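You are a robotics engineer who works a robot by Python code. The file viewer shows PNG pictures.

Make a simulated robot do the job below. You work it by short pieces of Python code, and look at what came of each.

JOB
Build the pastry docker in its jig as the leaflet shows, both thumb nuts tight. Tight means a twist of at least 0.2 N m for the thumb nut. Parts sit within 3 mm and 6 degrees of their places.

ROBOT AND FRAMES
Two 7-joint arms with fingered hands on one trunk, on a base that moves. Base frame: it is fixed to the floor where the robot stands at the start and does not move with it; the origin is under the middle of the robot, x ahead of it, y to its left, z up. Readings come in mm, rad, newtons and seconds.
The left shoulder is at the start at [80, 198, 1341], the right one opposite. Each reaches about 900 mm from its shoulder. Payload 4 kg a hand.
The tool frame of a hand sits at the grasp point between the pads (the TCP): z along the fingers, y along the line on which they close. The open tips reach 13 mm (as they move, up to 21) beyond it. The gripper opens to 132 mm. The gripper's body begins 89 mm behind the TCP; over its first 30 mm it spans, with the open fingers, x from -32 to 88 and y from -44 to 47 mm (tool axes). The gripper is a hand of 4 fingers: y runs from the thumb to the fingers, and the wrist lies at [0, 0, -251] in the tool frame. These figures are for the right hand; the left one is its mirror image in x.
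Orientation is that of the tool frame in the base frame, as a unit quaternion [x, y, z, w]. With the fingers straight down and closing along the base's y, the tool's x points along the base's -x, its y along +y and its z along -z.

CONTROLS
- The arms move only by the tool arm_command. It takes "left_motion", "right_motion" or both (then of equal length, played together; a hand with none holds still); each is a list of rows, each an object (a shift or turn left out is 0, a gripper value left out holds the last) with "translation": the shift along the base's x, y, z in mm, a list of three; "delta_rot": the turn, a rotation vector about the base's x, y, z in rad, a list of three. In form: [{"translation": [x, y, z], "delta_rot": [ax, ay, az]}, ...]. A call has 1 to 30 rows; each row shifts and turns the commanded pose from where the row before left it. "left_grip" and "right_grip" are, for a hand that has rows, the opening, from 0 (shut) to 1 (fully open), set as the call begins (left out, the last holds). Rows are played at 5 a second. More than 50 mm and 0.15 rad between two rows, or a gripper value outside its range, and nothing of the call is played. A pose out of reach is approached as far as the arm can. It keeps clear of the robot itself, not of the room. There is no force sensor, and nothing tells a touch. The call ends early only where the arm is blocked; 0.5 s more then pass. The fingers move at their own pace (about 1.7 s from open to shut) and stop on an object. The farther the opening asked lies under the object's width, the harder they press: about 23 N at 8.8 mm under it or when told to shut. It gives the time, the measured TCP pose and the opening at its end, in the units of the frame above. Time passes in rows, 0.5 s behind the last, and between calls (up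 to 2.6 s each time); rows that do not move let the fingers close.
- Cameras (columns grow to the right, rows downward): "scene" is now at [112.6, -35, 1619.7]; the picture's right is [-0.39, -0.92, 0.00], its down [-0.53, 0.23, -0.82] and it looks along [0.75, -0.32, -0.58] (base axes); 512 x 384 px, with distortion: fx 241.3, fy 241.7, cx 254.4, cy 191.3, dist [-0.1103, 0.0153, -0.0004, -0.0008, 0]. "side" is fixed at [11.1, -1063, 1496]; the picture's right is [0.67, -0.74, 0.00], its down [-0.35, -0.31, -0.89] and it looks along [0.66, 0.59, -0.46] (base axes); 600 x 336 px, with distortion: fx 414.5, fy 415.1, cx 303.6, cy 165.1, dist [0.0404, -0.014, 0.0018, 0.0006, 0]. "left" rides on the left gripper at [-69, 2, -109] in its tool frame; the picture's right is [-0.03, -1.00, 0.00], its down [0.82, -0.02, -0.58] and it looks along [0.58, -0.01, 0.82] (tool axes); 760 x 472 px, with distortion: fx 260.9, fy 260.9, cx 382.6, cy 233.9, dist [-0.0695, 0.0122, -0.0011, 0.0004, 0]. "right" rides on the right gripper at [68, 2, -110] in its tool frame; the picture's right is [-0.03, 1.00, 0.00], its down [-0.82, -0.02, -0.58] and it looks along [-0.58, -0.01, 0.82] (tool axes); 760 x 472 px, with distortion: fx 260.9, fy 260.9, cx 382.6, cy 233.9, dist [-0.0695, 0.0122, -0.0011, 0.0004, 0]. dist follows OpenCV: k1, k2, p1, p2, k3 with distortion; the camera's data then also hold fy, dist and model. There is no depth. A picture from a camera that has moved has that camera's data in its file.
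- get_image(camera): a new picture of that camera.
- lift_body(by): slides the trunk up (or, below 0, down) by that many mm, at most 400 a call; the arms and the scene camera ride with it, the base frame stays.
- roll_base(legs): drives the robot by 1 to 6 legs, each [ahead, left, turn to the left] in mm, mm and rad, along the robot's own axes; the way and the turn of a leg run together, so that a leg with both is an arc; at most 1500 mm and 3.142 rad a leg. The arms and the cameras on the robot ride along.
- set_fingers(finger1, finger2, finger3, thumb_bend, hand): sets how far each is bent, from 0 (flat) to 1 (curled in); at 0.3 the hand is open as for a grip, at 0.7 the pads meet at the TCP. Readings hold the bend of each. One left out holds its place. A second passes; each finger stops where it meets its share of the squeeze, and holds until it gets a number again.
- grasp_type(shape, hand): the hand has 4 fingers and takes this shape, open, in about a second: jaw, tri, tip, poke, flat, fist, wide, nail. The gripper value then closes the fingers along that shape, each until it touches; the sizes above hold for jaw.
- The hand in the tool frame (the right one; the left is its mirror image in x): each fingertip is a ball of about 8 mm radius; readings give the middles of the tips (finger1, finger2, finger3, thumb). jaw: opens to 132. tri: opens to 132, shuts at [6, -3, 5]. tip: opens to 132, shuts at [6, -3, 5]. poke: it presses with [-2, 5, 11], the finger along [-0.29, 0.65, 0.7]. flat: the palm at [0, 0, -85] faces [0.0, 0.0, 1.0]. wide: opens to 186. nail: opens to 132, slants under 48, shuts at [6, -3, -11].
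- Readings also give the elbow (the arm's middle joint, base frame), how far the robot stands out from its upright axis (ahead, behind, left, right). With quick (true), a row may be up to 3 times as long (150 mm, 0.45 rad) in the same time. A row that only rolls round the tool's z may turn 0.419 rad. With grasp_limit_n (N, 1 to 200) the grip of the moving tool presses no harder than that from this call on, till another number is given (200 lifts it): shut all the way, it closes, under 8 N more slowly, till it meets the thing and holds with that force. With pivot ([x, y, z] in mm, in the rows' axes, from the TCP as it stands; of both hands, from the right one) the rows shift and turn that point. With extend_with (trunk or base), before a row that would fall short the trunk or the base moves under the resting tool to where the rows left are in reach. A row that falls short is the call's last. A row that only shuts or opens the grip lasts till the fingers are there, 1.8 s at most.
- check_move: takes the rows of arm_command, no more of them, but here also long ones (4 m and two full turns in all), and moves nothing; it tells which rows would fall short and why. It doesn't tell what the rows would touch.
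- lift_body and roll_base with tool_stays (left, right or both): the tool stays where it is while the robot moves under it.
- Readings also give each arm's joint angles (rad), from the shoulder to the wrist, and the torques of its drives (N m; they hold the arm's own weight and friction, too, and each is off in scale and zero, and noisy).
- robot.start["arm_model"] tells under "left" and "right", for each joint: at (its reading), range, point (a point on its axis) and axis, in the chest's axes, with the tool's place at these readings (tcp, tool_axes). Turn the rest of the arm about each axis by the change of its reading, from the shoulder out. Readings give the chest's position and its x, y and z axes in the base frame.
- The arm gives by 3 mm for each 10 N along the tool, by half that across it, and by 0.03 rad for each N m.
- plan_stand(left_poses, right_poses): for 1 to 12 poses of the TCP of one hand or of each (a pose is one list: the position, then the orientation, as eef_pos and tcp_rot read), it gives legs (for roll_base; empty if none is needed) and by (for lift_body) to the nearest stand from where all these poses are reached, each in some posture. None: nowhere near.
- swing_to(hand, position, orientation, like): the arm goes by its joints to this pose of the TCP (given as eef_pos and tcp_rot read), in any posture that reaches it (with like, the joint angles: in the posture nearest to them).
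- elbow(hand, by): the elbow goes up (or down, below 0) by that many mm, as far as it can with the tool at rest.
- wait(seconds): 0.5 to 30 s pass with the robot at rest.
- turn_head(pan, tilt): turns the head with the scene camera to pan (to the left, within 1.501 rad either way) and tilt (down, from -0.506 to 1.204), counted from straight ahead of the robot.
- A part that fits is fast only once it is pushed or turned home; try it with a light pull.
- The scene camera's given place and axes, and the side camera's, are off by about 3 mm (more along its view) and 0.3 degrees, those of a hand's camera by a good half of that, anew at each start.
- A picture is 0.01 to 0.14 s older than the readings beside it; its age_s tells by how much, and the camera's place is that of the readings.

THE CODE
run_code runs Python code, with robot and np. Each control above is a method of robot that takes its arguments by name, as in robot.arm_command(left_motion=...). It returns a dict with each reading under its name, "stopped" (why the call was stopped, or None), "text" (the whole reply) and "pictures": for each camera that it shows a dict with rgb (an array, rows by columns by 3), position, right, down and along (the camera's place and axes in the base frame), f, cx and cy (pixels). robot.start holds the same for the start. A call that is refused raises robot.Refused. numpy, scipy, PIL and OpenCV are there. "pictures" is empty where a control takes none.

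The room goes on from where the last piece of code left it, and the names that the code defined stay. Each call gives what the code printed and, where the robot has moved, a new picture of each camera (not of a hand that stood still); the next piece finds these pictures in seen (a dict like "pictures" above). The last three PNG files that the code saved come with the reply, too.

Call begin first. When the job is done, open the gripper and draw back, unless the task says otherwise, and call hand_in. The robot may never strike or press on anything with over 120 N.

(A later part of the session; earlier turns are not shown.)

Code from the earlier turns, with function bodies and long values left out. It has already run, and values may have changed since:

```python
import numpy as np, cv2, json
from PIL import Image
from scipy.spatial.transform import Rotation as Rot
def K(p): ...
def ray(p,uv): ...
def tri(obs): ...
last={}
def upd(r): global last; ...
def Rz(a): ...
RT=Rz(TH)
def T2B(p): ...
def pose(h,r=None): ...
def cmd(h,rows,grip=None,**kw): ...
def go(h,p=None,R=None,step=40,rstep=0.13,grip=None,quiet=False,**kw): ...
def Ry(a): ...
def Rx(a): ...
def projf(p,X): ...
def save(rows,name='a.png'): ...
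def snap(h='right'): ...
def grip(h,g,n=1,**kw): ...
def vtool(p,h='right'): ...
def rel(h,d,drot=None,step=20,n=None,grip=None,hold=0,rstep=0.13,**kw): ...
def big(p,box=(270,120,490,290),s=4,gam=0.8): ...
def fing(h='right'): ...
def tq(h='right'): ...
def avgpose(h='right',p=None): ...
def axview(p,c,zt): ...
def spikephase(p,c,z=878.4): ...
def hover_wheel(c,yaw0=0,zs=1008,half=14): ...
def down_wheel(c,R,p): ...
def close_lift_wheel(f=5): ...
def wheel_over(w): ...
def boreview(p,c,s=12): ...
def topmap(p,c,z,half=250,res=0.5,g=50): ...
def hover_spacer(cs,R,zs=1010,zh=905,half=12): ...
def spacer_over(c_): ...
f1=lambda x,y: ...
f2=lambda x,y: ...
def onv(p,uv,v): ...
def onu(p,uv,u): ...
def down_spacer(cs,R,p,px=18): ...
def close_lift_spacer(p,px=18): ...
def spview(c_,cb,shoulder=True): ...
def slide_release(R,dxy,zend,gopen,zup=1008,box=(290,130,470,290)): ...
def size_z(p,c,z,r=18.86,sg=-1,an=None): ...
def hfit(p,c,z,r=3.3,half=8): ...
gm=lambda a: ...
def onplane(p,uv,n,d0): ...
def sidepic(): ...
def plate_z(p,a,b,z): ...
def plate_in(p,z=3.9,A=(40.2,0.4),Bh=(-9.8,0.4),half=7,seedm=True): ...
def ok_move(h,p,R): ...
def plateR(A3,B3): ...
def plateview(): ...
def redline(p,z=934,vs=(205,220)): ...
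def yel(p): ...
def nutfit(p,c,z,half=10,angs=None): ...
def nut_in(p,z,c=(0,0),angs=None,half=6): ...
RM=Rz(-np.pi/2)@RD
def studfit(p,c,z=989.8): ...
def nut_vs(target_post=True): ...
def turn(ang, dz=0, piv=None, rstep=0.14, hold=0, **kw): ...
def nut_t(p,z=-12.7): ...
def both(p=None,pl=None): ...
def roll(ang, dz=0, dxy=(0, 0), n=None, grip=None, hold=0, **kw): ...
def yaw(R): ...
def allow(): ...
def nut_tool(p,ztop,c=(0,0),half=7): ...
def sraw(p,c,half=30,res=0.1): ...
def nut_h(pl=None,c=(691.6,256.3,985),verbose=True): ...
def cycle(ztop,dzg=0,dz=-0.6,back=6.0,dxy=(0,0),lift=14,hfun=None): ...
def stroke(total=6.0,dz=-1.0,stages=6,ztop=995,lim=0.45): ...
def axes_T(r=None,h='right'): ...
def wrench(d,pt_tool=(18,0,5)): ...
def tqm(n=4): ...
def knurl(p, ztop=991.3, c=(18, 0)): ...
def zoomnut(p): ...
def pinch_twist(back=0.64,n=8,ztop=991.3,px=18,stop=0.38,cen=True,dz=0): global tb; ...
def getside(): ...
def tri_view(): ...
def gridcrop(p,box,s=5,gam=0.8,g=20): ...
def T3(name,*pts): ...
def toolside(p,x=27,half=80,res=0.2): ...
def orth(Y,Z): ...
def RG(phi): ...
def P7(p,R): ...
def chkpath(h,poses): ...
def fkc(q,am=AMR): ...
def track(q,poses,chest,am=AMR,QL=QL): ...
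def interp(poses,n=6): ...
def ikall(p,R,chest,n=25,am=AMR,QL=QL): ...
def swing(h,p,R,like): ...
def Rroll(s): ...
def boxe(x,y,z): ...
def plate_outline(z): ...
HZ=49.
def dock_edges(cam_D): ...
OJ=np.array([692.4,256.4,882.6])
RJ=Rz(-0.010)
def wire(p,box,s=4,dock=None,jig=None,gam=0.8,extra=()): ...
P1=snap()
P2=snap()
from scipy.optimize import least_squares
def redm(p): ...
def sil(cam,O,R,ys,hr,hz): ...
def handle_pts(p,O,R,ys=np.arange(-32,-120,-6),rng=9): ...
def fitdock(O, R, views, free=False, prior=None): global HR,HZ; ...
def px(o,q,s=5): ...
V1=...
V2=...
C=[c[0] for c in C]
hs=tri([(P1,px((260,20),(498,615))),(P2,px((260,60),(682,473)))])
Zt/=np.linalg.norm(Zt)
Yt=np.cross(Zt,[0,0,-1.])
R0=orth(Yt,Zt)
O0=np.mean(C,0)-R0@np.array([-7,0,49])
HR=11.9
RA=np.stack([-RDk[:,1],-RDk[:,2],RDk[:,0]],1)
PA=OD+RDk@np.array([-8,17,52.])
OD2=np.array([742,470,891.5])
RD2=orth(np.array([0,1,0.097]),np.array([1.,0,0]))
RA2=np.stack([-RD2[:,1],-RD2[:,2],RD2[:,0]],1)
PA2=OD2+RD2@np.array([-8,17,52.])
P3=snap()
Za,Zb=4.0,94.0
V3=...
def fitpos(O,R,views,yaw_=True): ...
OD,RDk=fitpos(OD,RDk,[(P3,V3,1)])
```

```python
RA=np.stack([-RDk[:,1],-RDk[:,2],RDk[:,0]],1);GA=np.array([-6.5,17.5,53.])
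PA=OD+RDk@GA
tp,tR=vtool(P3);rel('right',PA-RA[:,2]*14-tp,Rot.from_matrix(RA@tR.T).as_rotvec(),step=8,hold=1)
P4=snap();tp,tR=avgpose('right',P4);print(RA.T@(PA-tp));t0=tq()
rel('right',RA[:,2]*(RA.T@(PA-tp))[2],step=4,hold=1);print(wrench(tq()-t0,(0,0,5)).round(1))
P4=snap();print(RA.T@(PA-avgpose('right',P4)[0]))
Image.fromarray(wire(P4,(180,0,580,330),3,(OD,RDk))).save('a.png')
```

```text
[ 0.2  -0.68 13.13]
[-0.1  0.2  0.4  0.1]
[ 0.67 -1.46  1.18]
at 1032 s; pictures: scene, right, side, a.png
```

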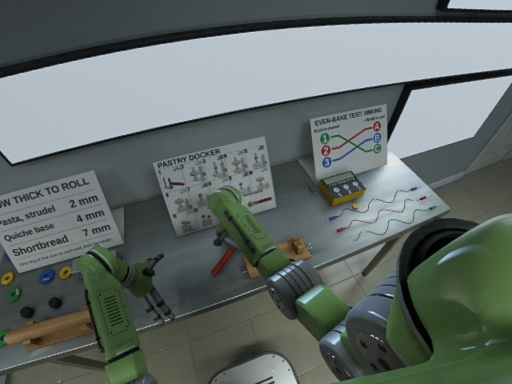

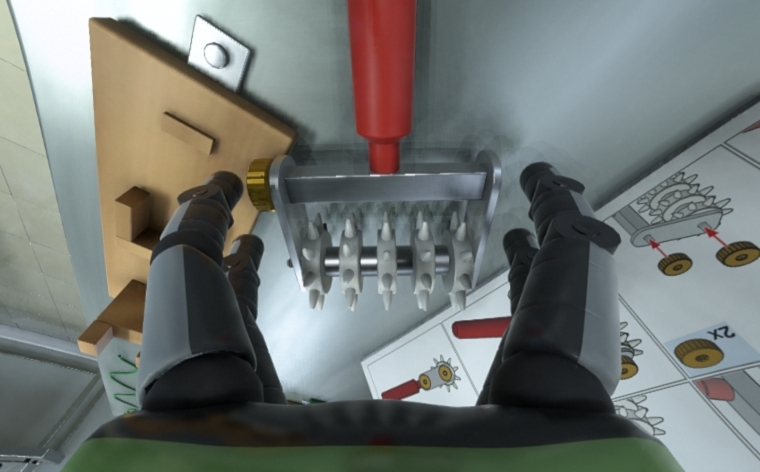

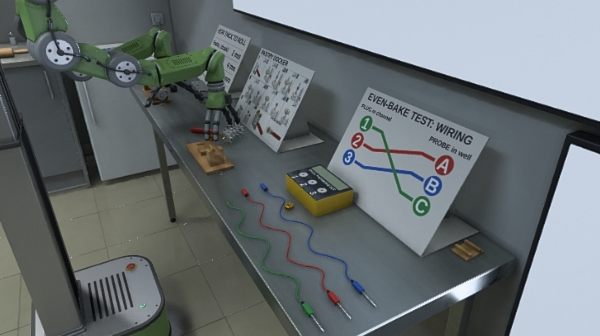

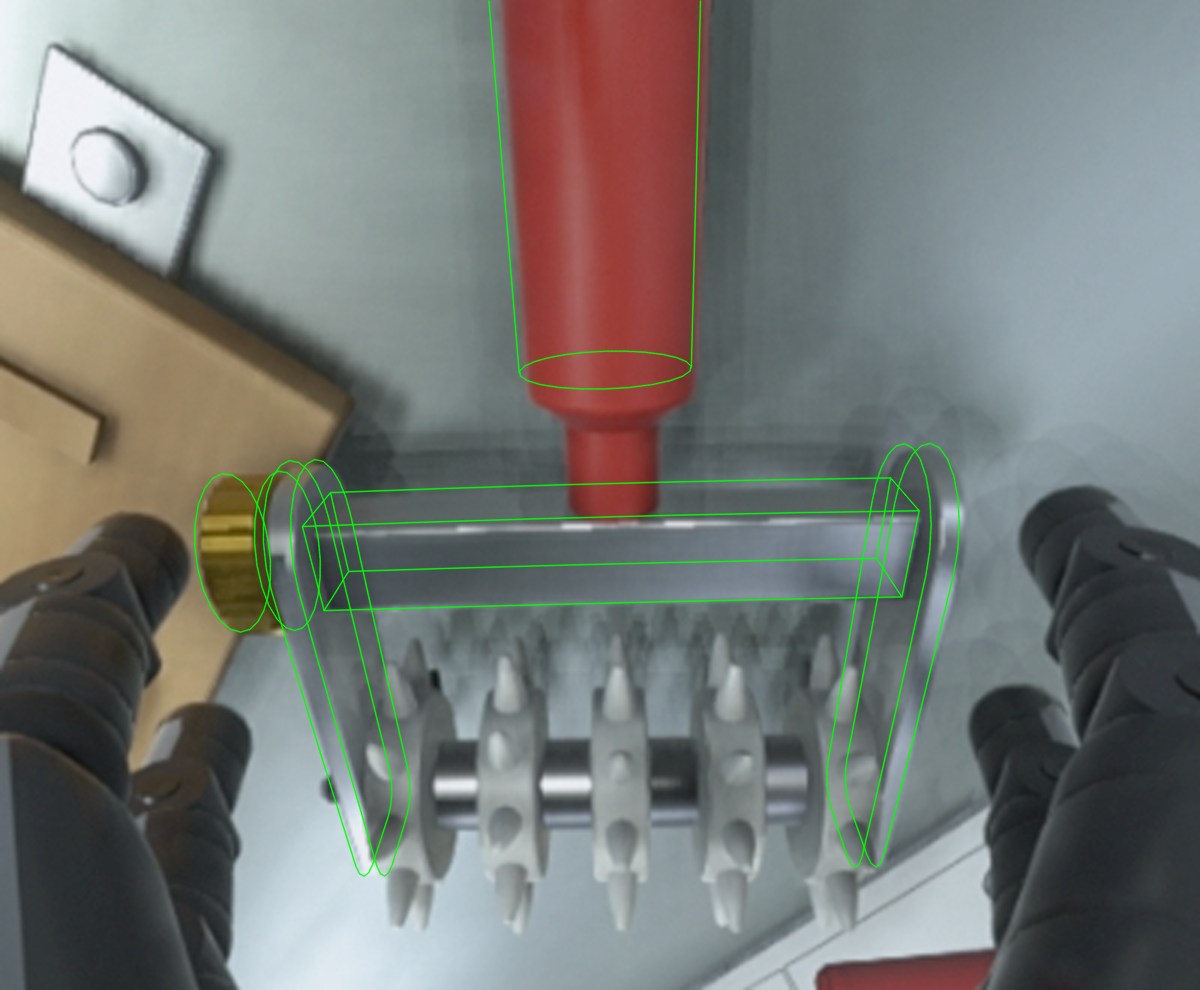

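```python
rel('right',RA@np.array([0.3,-0.7,1.2]),hold=1);tb=tqm(3)
grip('right',0,1,grasp_limit_n=200)
for k in range(2): upd(robot.wait(seconds=1.5));fing()
print(wrench(tqm(2)-tb,(0,0,5)).round(1))
Pa=snap();Tg=avgpose('right',Pa)
rel('right',[0,0,8],step=2,hold=1);fing();print(wrench(tqm(3)-tb,(0,0,5)).round(1))
Pb=snap();upd(robot.wait(seconds=5));Pc=snap();fing()
save([[big(x,(215,60,545,330),2) for x in (Pa,Pb,Pc)]],'a.png')
```

```text
w 98.1 tips [ 17.5  57.8   4.8 -18.1  56.8   5.  -17.5 -51.5   5.3  17.3 -63.4   4.6] bend [0.4, 0.4, 0.44, 0.39]
w 98.1 tips [ 17.5  57.8   4.8 -18.1  56.8   5.  -17.5 -51.5   5.3  17.3 -63.4   4.6] bend [0.4, 0.4, 0.44, 0.39]
[0.7 0.3 0.8 0. ]
w 98.0 tips [ 17.5  57.8   4.8 -17.9  58.4   5.3 -17.5 -51.5   5.3  17.3 -63.4   4.6] bend [0.4, 0.4, 0.44, 0.39]
[-0.4  0.   5.3  0. ]
w 98.0 tips [ 17.5  57.8   4.8 -17.9  58.4   5.3 -17.5 -51.5   5.3  17.3 -63.4   4.6] bend [0.4, 0.4, 0.44, 0.39]
at 1047 s; pictures: scene, right, side, a.png
```

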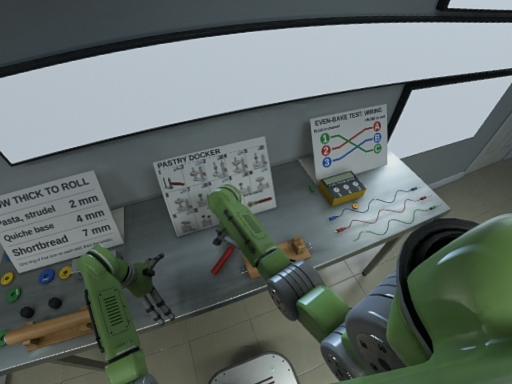

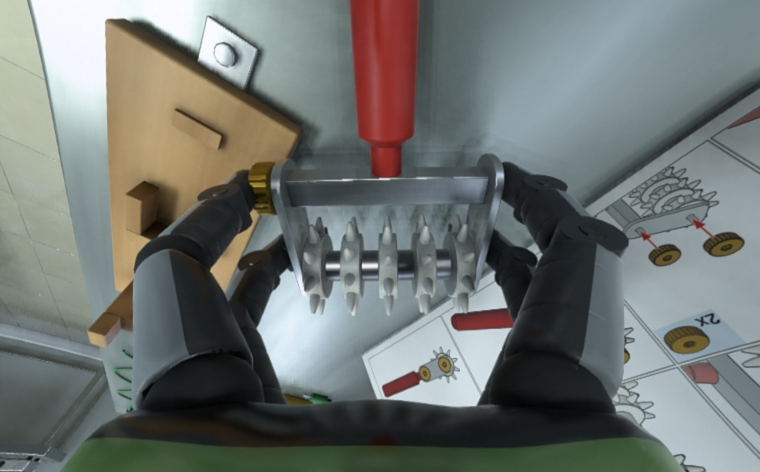

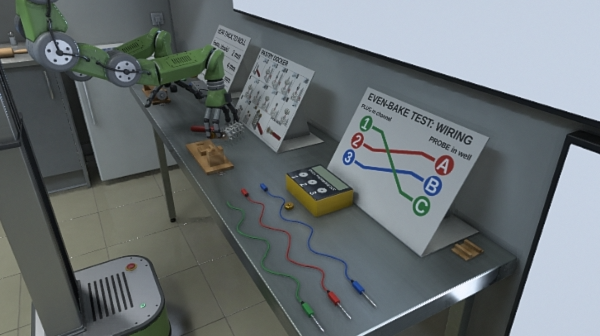

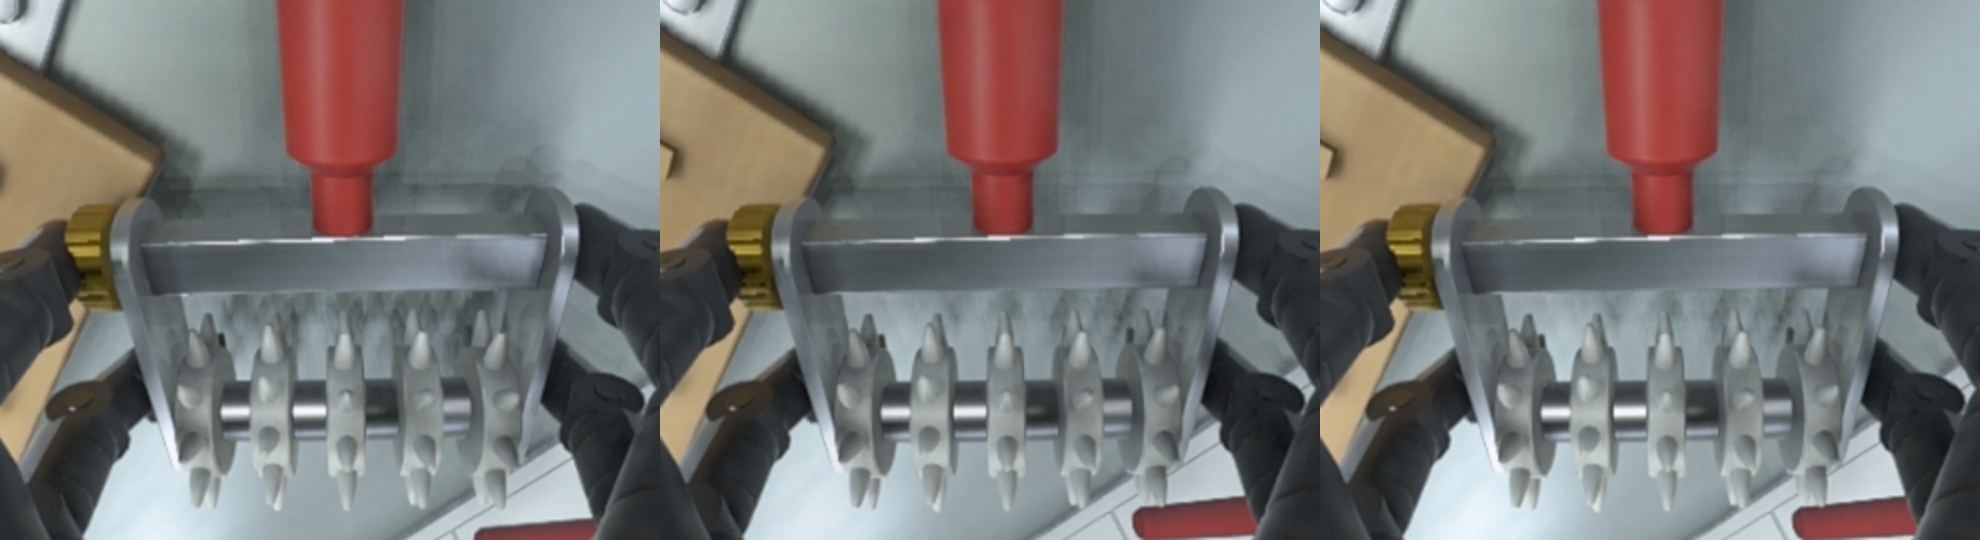

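```python
def held(w0,tol=3):
    ok=abs(last['right_grip_width']-w0)<tol
    if not ok: print('GRIP CHANGED',last['right_grip_width'])
    return ok
OD2=np.array([742,470,894.3]);RD2=orth(np.array([0,1,0.097]),np.array([1.,0,0]));RA2=np.stack([-RD2[:,1],-RD2[:,2],RD2[:,0]],1)
GAm=RDk.T@(Tg[0]-OD);print(GAm)
PA2=OD2+RD2@GAm
rel('right',[0,0,14],step=5)
tp,tR=pose('right');go('right',PA2+[0,0,22],tR,step=15)
rv=Rot.from_matrix(RA2@tR.T).as_rotvec();print(rv)
ims=[]
for s in (0.33,0.67,1.0):
    if not held(98): break
    go('right',PA2+[0,0,22],Rot.from_rotvec(rv*s).as_matrix()@tR,rstep=0.1);ims.append(big(snap(),(215,60,545,330),2))
save([ims],'a.png');pl=snap('left');Image.fromarray(wire(pl,(340,150,600,380),4,(OD2+[0,0,22],RD2))).save('b.png')
```

```text
[-6.09 16.63 51.03]
right T [792.07 486.94 922.9 ] z [ 0.03 -0.09 -0.99] y [ 0.81  0.58 -0.03] w 97.7 q [-0.492, 0.239, 0.813, 0.518, 0.529, -1.929, 0.478] chest 1427.4
[0.04 0.02 2.51]
right T [792.67 484.41 921.3 ] z [ 0.08 -0.03 -1.  ] y [ 0.12  0.99 -0.02] w 97.8 q [-0.475, 0.148, 0.803, 0.681, 0.545, -1.908, -0.375] chest 1425.7
right T [793.4  487.69 926.3 ] z [ 0.07  0.05 -1.  ] y [-0.68  0.73 -0.01] w 97.8 q [-0.435, 0.147, 0.747, 0.792, 0.656, -1.951, -1.258] chest 1420.8
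right T [792.53 486.15 922.9 ] z [ 0.    0.1  -0.99] y [-1.  0. -0.] w 97.5 q [-0.398, 0.218, 0.654, 0.808, 0.757, -2.012, -2.075] chest 1420.8
at 1057 s; pictures: scene, right, side, a.png, b.png
```

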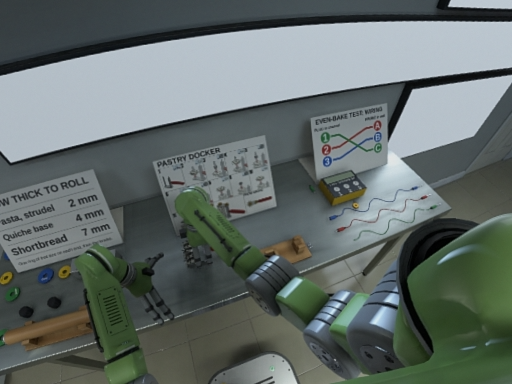

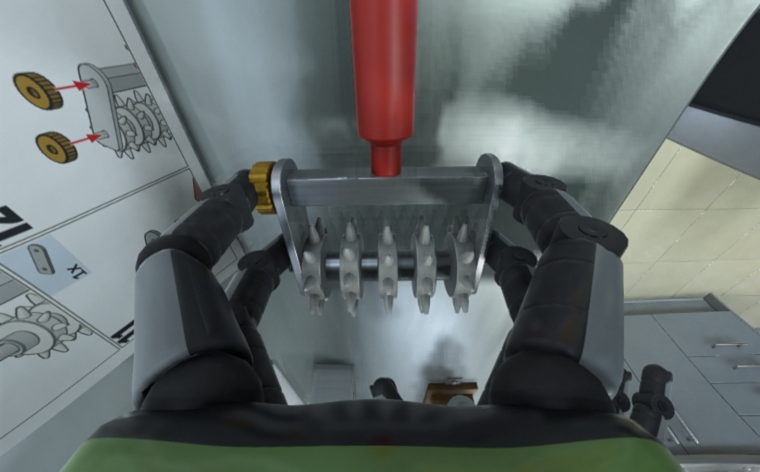

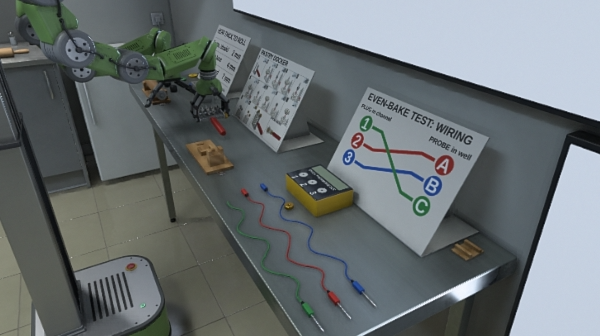

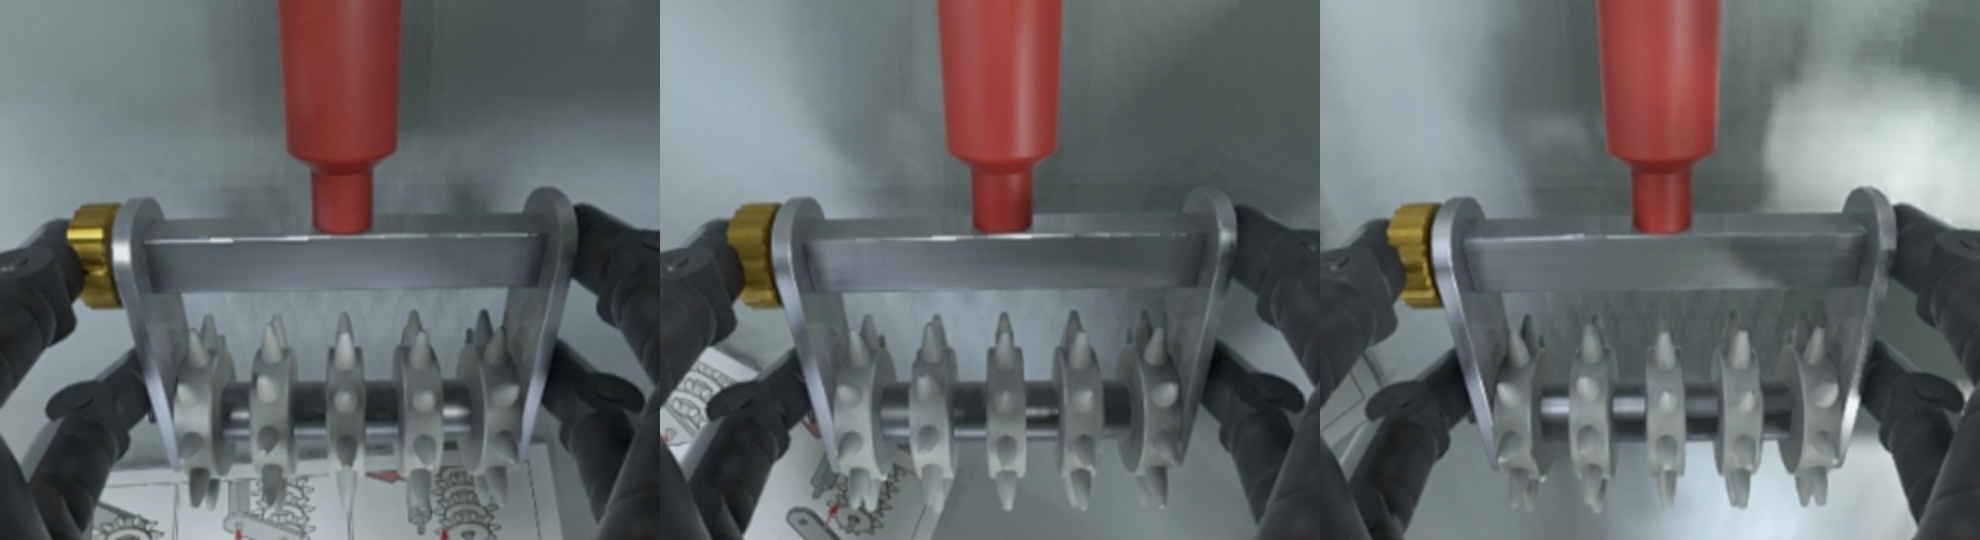

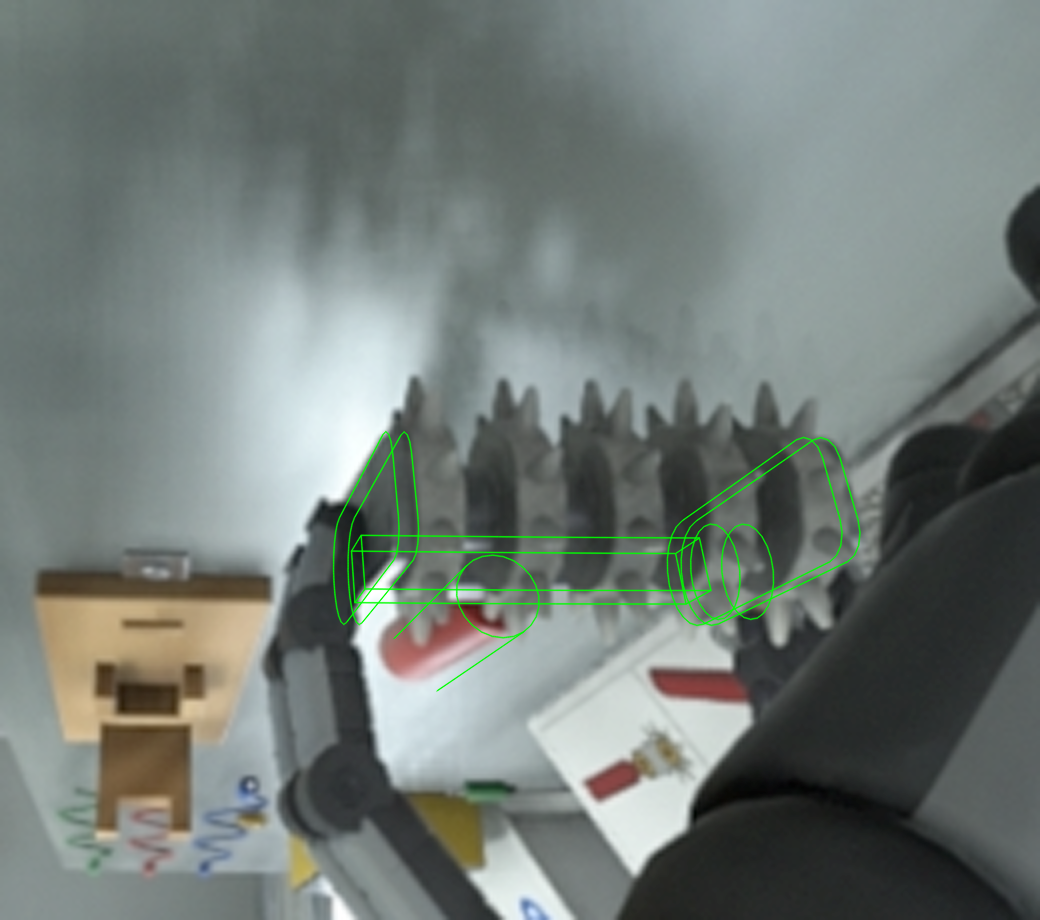

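```python
tp,_=avgpose();rel('right',[0,0,PA2[2]+5-tp[2]],step=4,hold=1);t0=tqm(2)
for k in range(9):
    rel('right',[0,0,-1.0]);w=wrench(tq()-t0,(0,0,5));print(k,w.round(1),end=' ')
    if w[2]<-3: break
tp,_=avgpose();print(tp-PA2)
grip('right',1.0,2);fing()
rel('right',[0,-6,70],step=12)
go('right',[790,440,1000],RM);rel('right',[0,0,0],hold=1)
P1=snap();pl=snap('left')
save([[wire(P1,(260,20,500,290),4,(OD2,RD2)),wire(pl,(350,130,590,400),4,(OD2,RD2))]],'a.png')
```

```text
0 [ 0.3  0.  -0.5  0. ] 1 [ 0.2 -0.2  0.2 -0. ] 2 [-0.1 -0.1  0.1 -0. ] 3 [ 0.7  0.4 -2.3  0. ] 4 [ 0.3  0.3 -1.6  0. ] 5 [ 0.8  0.1 -2.   0. ] 6 [ 0.7  0.8 -4.   0. ] [-0.05  0.84  0.13]
w 131.7 tips [ 18.   74.3   4.8 -17.8  73.8   4.9 -17.9 -73.1   4.4  17.8 -73.5   4.9] bend [0.3, 0.3, 0.3, 0.3]
right T [ 789.32  442.35 1000.  ] z [-0.   -0.01 -1.  ] y [ 1.  0. -0.] w 131.2 q [-0.365, 0.038, 1.293, 0.353, 0.698, -2.075, 1.058] chest 1426.4
at 1072 s; pictures: scene, right, side, a.png
```

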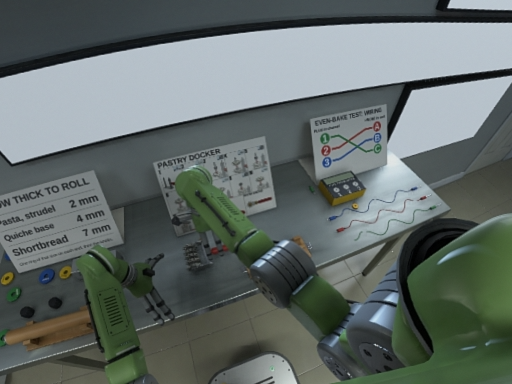

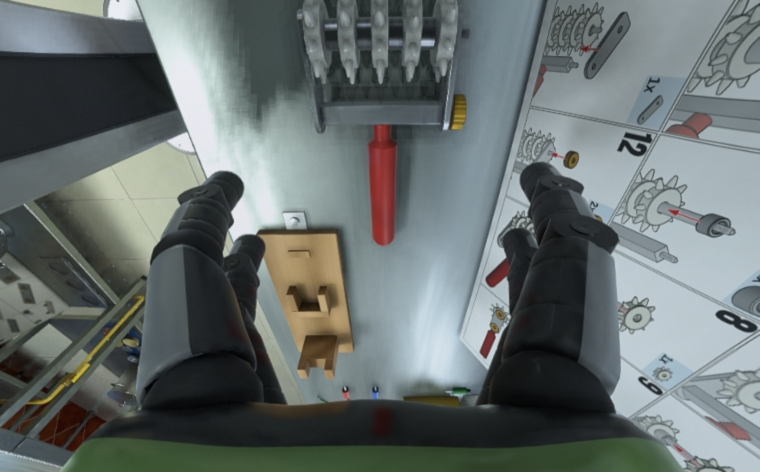

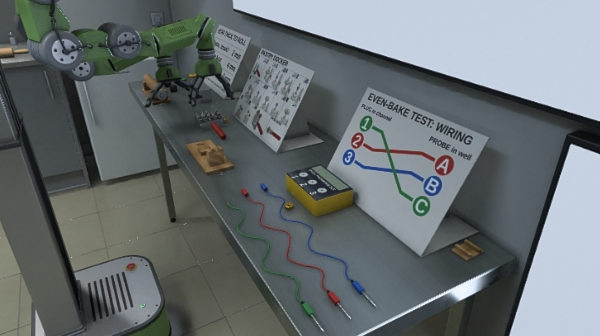

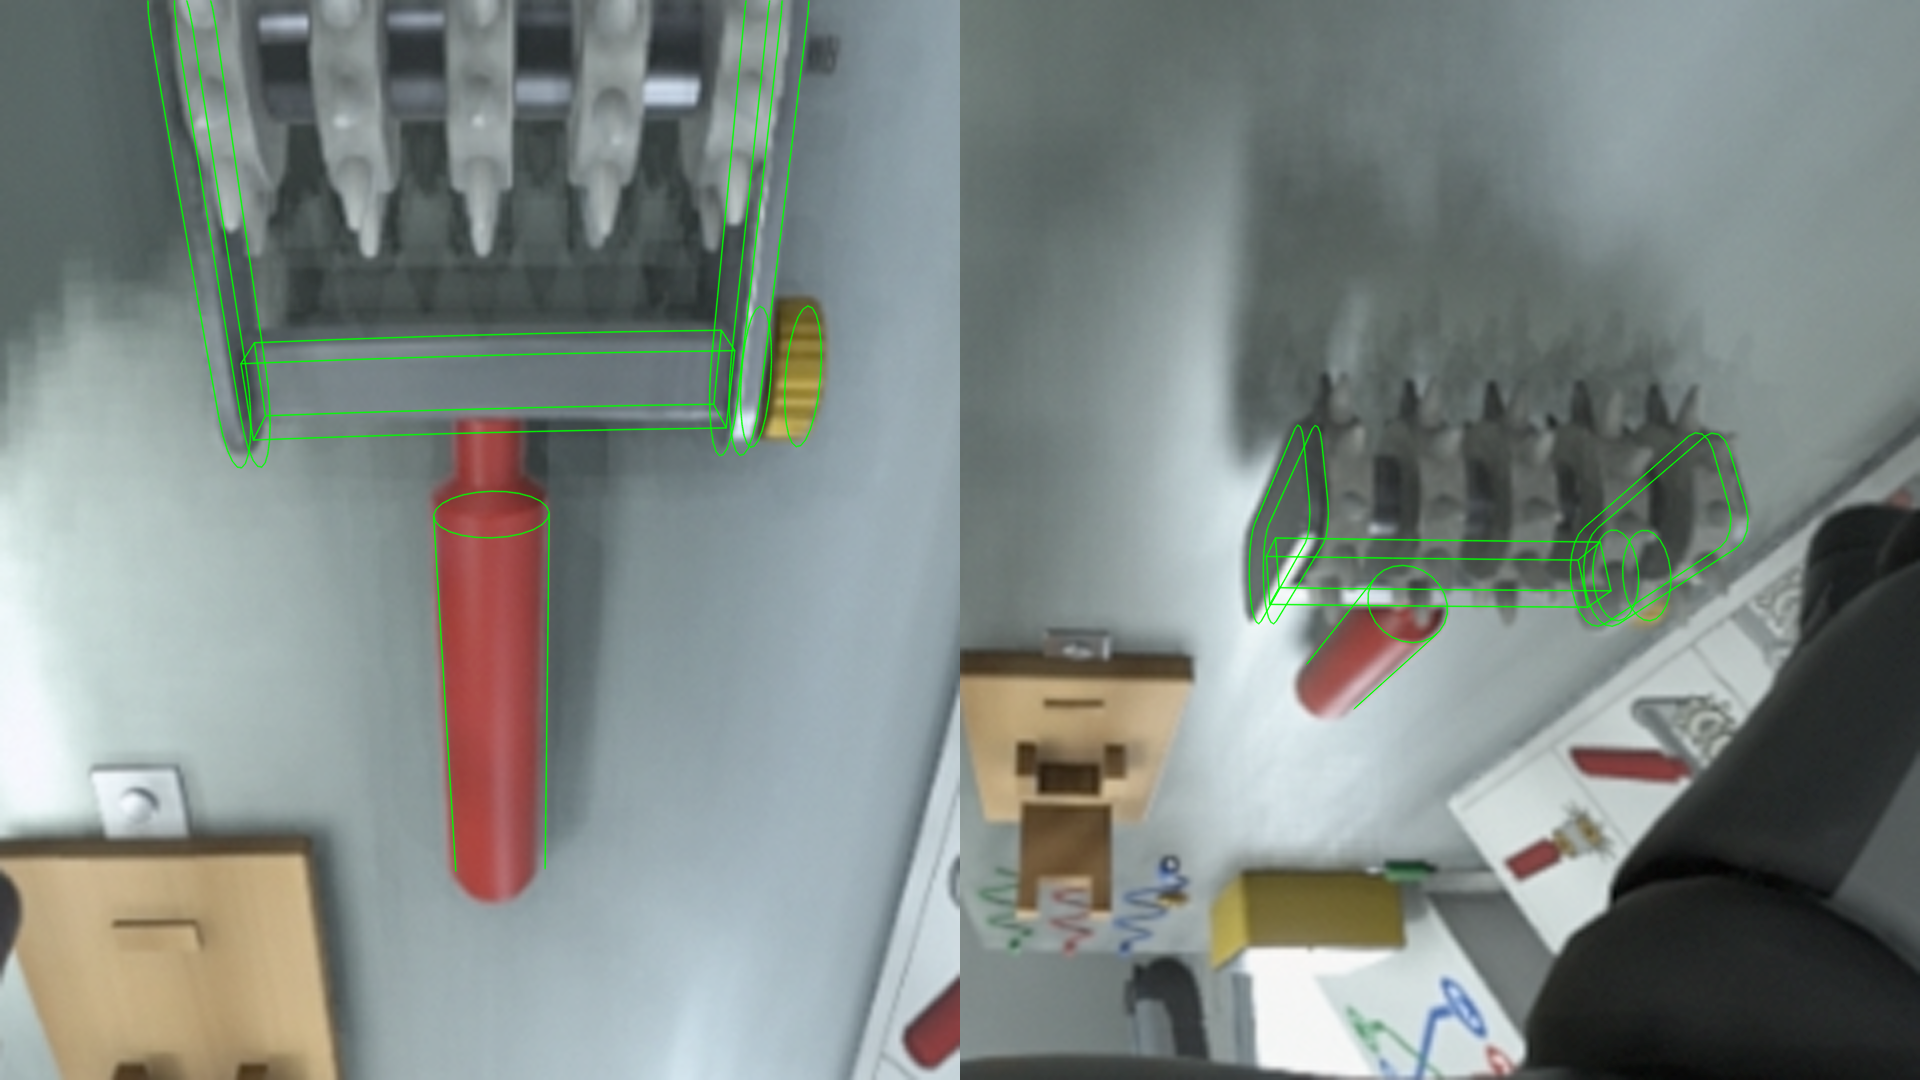

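```python
V1=[((-7,-7,Za),px((260,20),(250,431),4)),((-7,7,Za),px((260,20),(240,357),4)),((-7,-7,Zb),px((260,20),(729,420),4)),((-7,7,Zb),px((260,20),(738,345),4))]
OD,RDk=fitpos(OD2,RD2,[(P1,V1,1)]);print(OD,RDk)
ZT=870.6
def standpath(O0,R0,n=30):
    yw=np.arctan2(-R0[0,1],R0[1,1]);p0=np.arcsin(R0[2,1]);out=[];O=O0.copy()
    def Rof(ps):
        pt=p0*max(0,1-ps/np.radians(60))
        return Rz(yw)@Rx(pt)@Ry(np.pi/2-ps)
    def low(R):
        d=-np.array([R[2,0],R[2,1],0]);d=d/np.linalg.norm(d) if np.linalg.norm(d)>1e-6 else np.array([1.,0,0])
        C=[np.array([0,50,8.])+28.5*d,np.array([14,57,0.]),np.array([14,0,0.])];return min(C,key=lambda c:(R@c)[2])
    R=Rof(0);z0=(O+R@low(R))[2];print('support z',z0)
    out.append((O.copy(),R))
    for ps in np.linspace(0,np.pi/2,n+1)[1:]:
        Rn=Rof(ps);c=low(Rof(ps-np.pi/4/n));O=O+R@c-Rn@c;O[2]=z0-(Rn@low(Rn))[2];R=Rn;out.append((O.copy(),R))
    return out
SP=standpath(OD,RDk)
PHI=np.radians(75);GH=np.array([0,-51,HZ])
def toolof(O,R,g=GH,depth=4): Rt=R@RG(PHI);return O+R@g-Rt[:,2]*depth,Rt
TP=[toolof(*s) for s in SP]
for k in range(0,31,5): print(k*3,SP[k][0].round(1),TP[k][0].round(1),TP[k][1][:,2].round(2))
r=chkpath('right',[(TP[0][0]-TP[0][1][:,2]*50,TP[0][1])]+TP[::3]+[(TP[-1][0]-TP[-1][1][:,2]*50,TP[-1][1])])
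```

```text
d [-0.1  2.   0.9 -1. ] rms 0.25
[741.94 472.   895.22] [[ 0.    0.01  1.  ]
 [ 0.1   1.   -0.01]
 [-1.    0.1   0.  ]]
support z 871.5456527903671
0 [741.9 472.  895.2] [791.4 420.3 894.1] [-0.26  0.1  -0.96]
15 [734.9 472.9 893.4] [781.7 420.3 906.3] [ 0.    0.07 -1.  ]
30 [728.8 473.7 889.8] [769.7 421.  915.7] [ 0.26  0.04 -0.96]
45 [724.2 474.4 884.8] [756.3 422.1 921.7] [ 0.5   0.02 -0.87]
60 [721.3 474.7 878.9] [742.5 423.5 924.1] [ 0.71 -0.01 -0.71]
75 [719.9 474.7 875.2] [728.6 423.7 924.5] [ 0.87 -0.01 -0.5 ]
90 [719.5 474.8 871.5] [715.1 423.8 921.6] [ 0.97 -0.01 -0.26]
14 every row is in reach
right fingertips at the last pose, as now bent (base frame): [[793.0, 208.0, 1005.0], [781.0, 173.0, 1005.0], [746.0, 185.0, 863.0], [757.0, 220.0, 862.0]]
at 1072 s; pictures: scene, side
```

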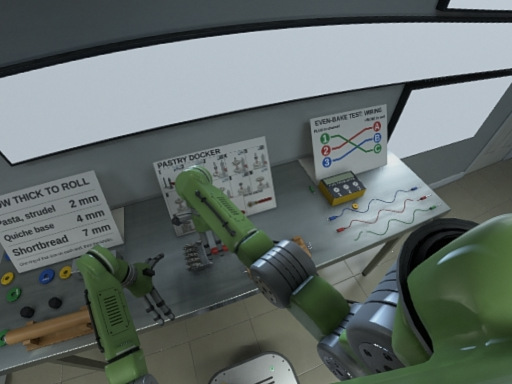

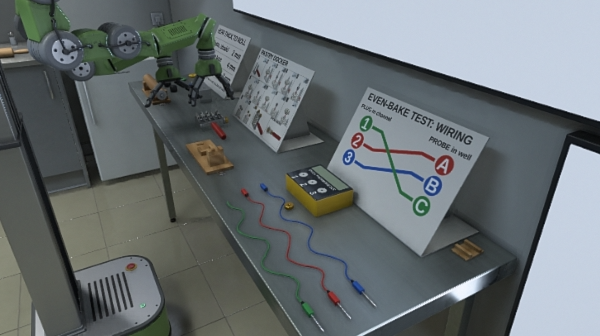

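```python
OD[2]=894.6;SP=standpath(OD,RDk);TP=[toolof(*s) for s in SP];Ppick,Rpick=TP[0]
go('right',Ppick-Rpick[:,2]*60,Rpick,grip=0.235,step=20);go('right',Ppick-Rpick[:,2]*16,Rpick,step=10);rel('right',[0,0,0],hold=1)
P5=snap();fing();print(Rpick.T@(Ppick-avgpose('right',P5)[0]))
Image.fromarray(wire(P5,(200,0,600,330),3,(OD,RDk))).save('a.png')
```

```text
support z 870.9273429354631
right T [807.67 413.8  952.5 ] z [-0.26  0.09 -0.96] y [ 0.97  0.02 -0.26] w 78.6 q [-0.223, 0.489, 0.798, 0.19, 0.869, -2.114, 0.937] chest 1422.0
right T [796.62 419.07 910.6 ] z [-0.26  0.1  -0.96] y [ 0.97  0.01 -0.26] w 31.3 q [-0.236, 0.468, 0.686, 0.25, 0.815, -1.998, 0.881] chest 1423.8
w 31.2 tips [ 18.5  23.5   5.1 -17.7  22.8   4.9 -17.  -23.2   5.2  17.4 -23.5   5.5] bend [0.61, 0.61, 0.61, 0.61]
[-0.29 -1.14 17.61]
at 1075 s; pictures: scene, right, side, a.png
```

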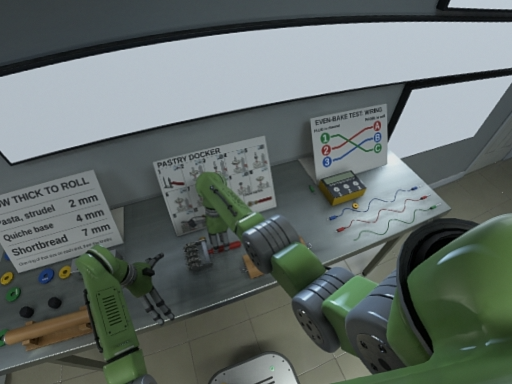

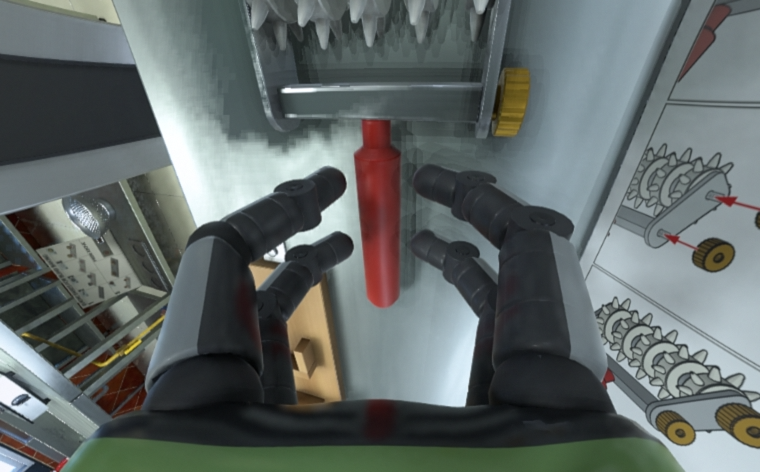

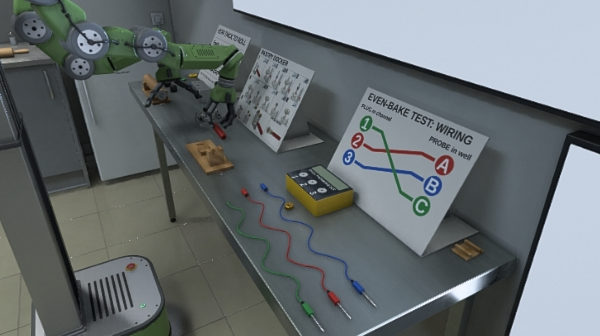

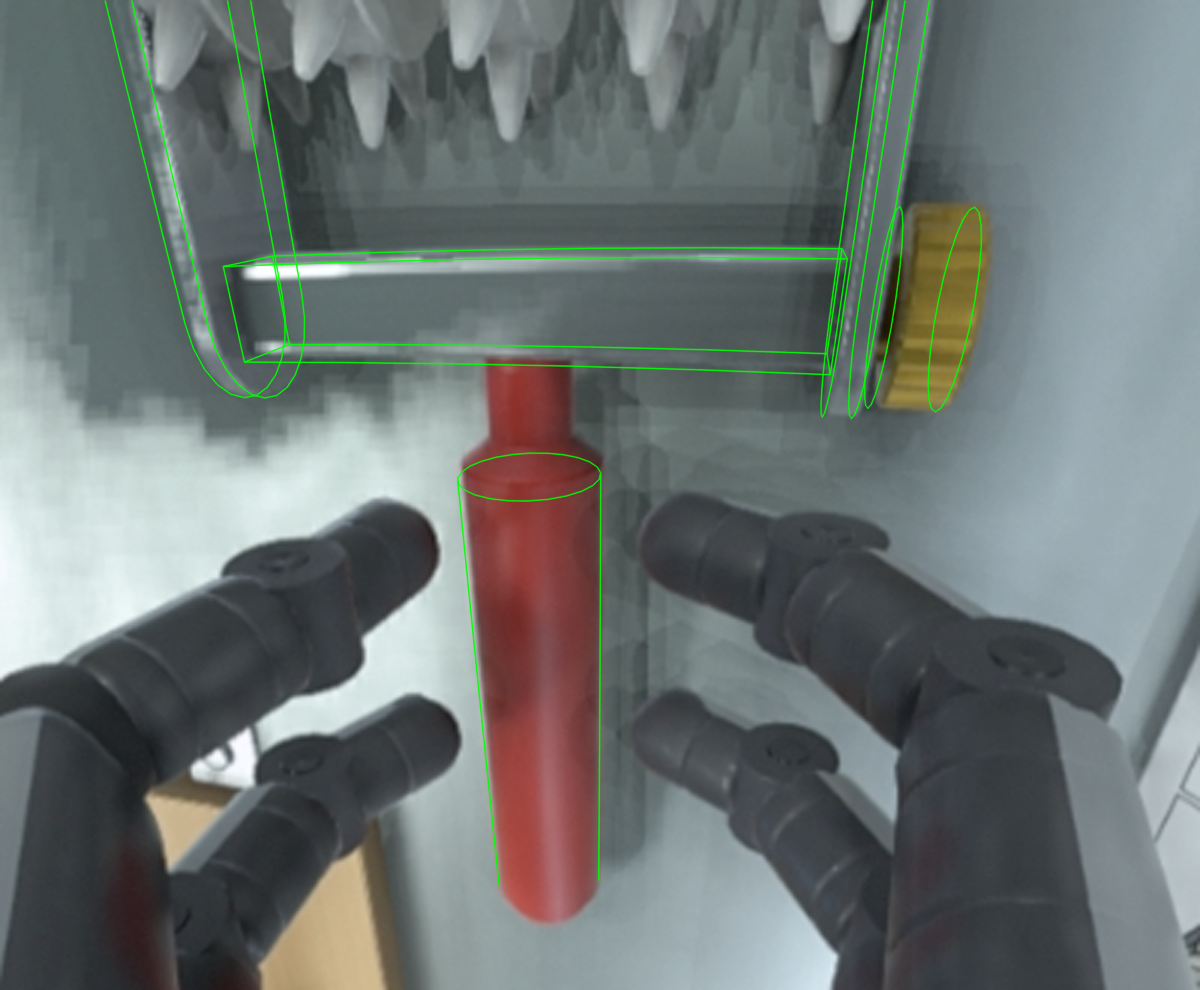

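```python
rel('right',Rpick@np.array([0,-1.0,12]),step=6,hold=1);t0=tqm(2)
for k in range(4):
    rel('right',Rpick[:,2]*1.5,hold=1);w=wrench(tqm(2)-t0,(0,0,5));e=Rpick.T@(Ppick-avgpose()[0]);print(k,e.round(1),w.round(1))
    if w[2]<-2.5: break
Pa=snap();tb=tqm(3)
grip('right',0,1,grasp_limit_n=200)
for k in range(2): upd(robot.wait(seconds=1.2));fing()
print(wrench(tqm(2)-tb,(0,0,5)).round(1));Pb=snap();print(Rpick.T@(Ppick-avgpose('right',Pb)[0]))
save([[wire(x,(220,20,560,340),2,(OD,RDk)) for x in (Pa,Pb)]],'a.png')
```

```text
0 [0.2 1.9 1.9] [-0.1  0.1  0.3  0. ]
1 [-0.2  1.5  0.1] [-0.1 -0.2  0.5  0. ]
2 [ 0.6  0.9 -1.9] [-0.1 -0.   0.5 -0. ]
3 [-0.4  2.2 -2.6] [ 0.2  0.1 -0.3 -0. ]
w 18.9 tips [ 18.8  17.5   5.  -18.4  17.6   4.1 -18.9 -15.2   4.5  18.  -14.6   5.1] bend [0.65, 0.65, 0.66, 0.65]
w 18.9 tips [ 18.8  17.5   5.  -18.4  17.6   4.1 -18.9 -15.2   4.5  18.  -14.6   5.1] bend [0.65, 0.65, 0.66, 0.65]
[0.1 0.4 3.5 0. ]
[-0.74  0.64 -2.81]
at 1087 s; pictures: scene, right, side, a.png
```

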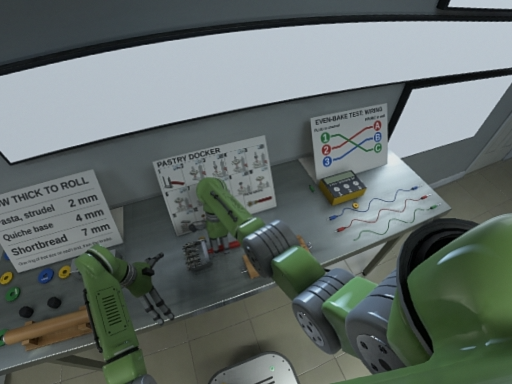

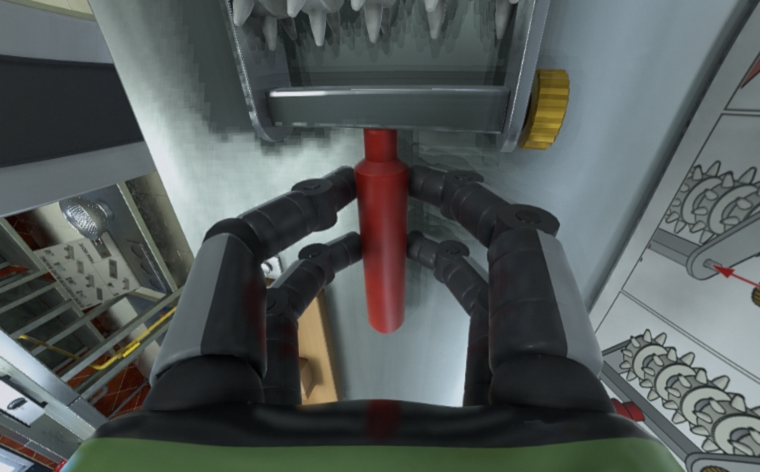

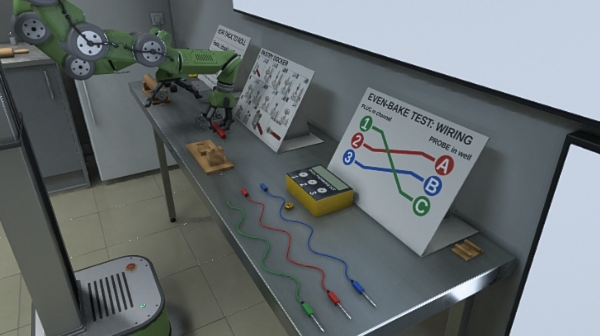

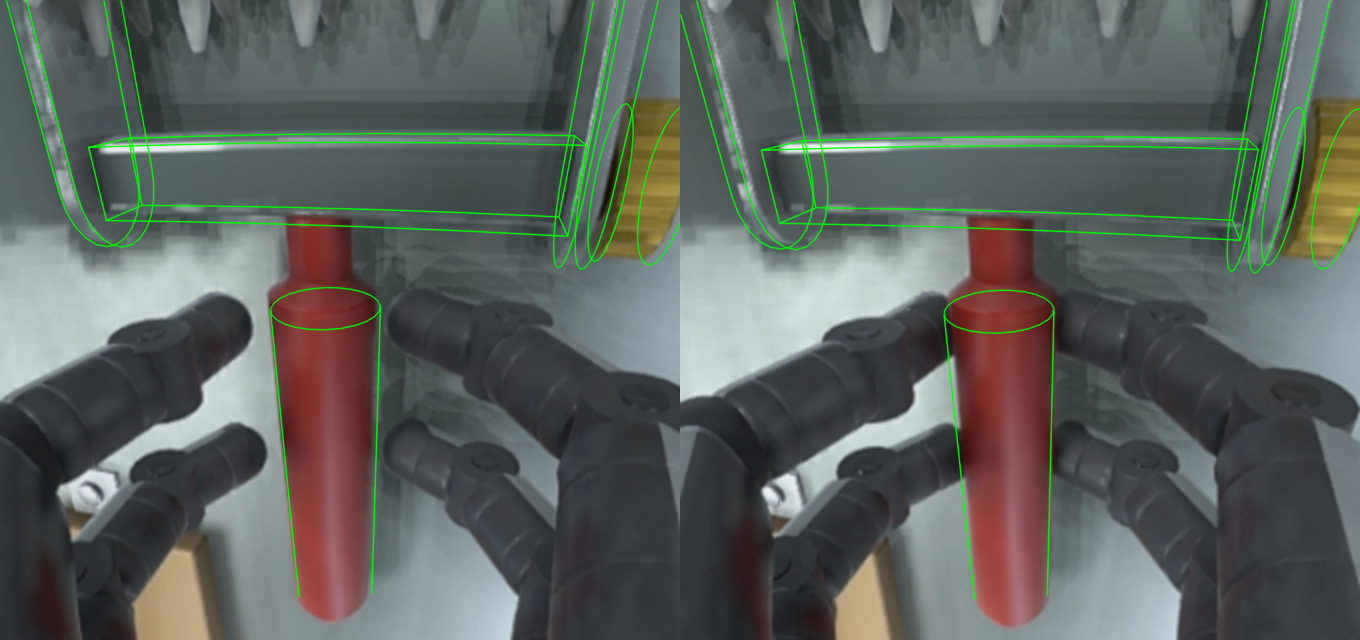

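```python
grip('right',0.235,2);rel('right',Rpick@np.array([-0.3,0.8,-2.0]),hold=1);tb=tqm(2)
Pa=snap();e0=Rpick.T@(Ppick-avgpose('right',Pa)[0]);print(e0)
grip('right',0,1,grasp_limit_n=200);upd(robot.wait(seconds=2));fing();print(wrench(tqm(2)-tb,(0,0,5)).round(1))
Pb=snap();e1=Rpick.T@(Ppick-avgpose('right',Pb)[0]);print(e1)
off=-(e0+e1)/2
TP=[(p_+R_@off,R_) for p_,R_ in [toolof(*s) for s in SP]]
def follow(i0,i1,bias=0):
    rows=[]
    for i in range(i0,i1):
        d=TP[i+1][0]-TP[i][0]+[0,0,bias/(i1-i0)];rv=Rot.from_matrix(TP[i+1][1]@TP[i][1].T).as_rotvec()
        rows.append({'translation':T2B(d).tolist(),'delta_rot':(RT@rv).tolist()})
    cmd('right',rows)
    p=snap();pl=snap('left');tp,tR=avgpose('right',p);print(i1*3,'pos err',(tp-TP[i1][0]).round(1),'rot err',Rot.from_matrix(tR@TP[i1][1].T).as_rotvec().round(3),'w',last['right_grip_width'])
    return np.hstack([wire(p,(220,20,560,340),2,SP[i1]),wire(pl,(330,160,543,373),3,SP[i1])[:640] if False else cv2.resize(wire(pl,(330,170,570,410),3,SP[i1]),(640,640))])
i1=follow(0,5,0.8)
Image.fromarray(np.hstack([big(Pb,(220,20,560,340),2),i1])).save('a.png')
```

```text
[ 0.33  0.29 -1.41]
w 19.4 tips [ 18.7  16.6   5.4 -18.4  17.    5.7 -18.7 -16.5   4.7  18.  -16.6   4.2] bend [0.65, 0.65, 0.66, 0.64]
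[ 0.3 -0.   3.6 -0. ]
[ 0.66 -0.61 -1.31]
15 pos err [-1.   0.5  3.3] rot err [-0.  0. -0.] w 19.8
at 1096 s; pictures: scene, right, side, a.png
```

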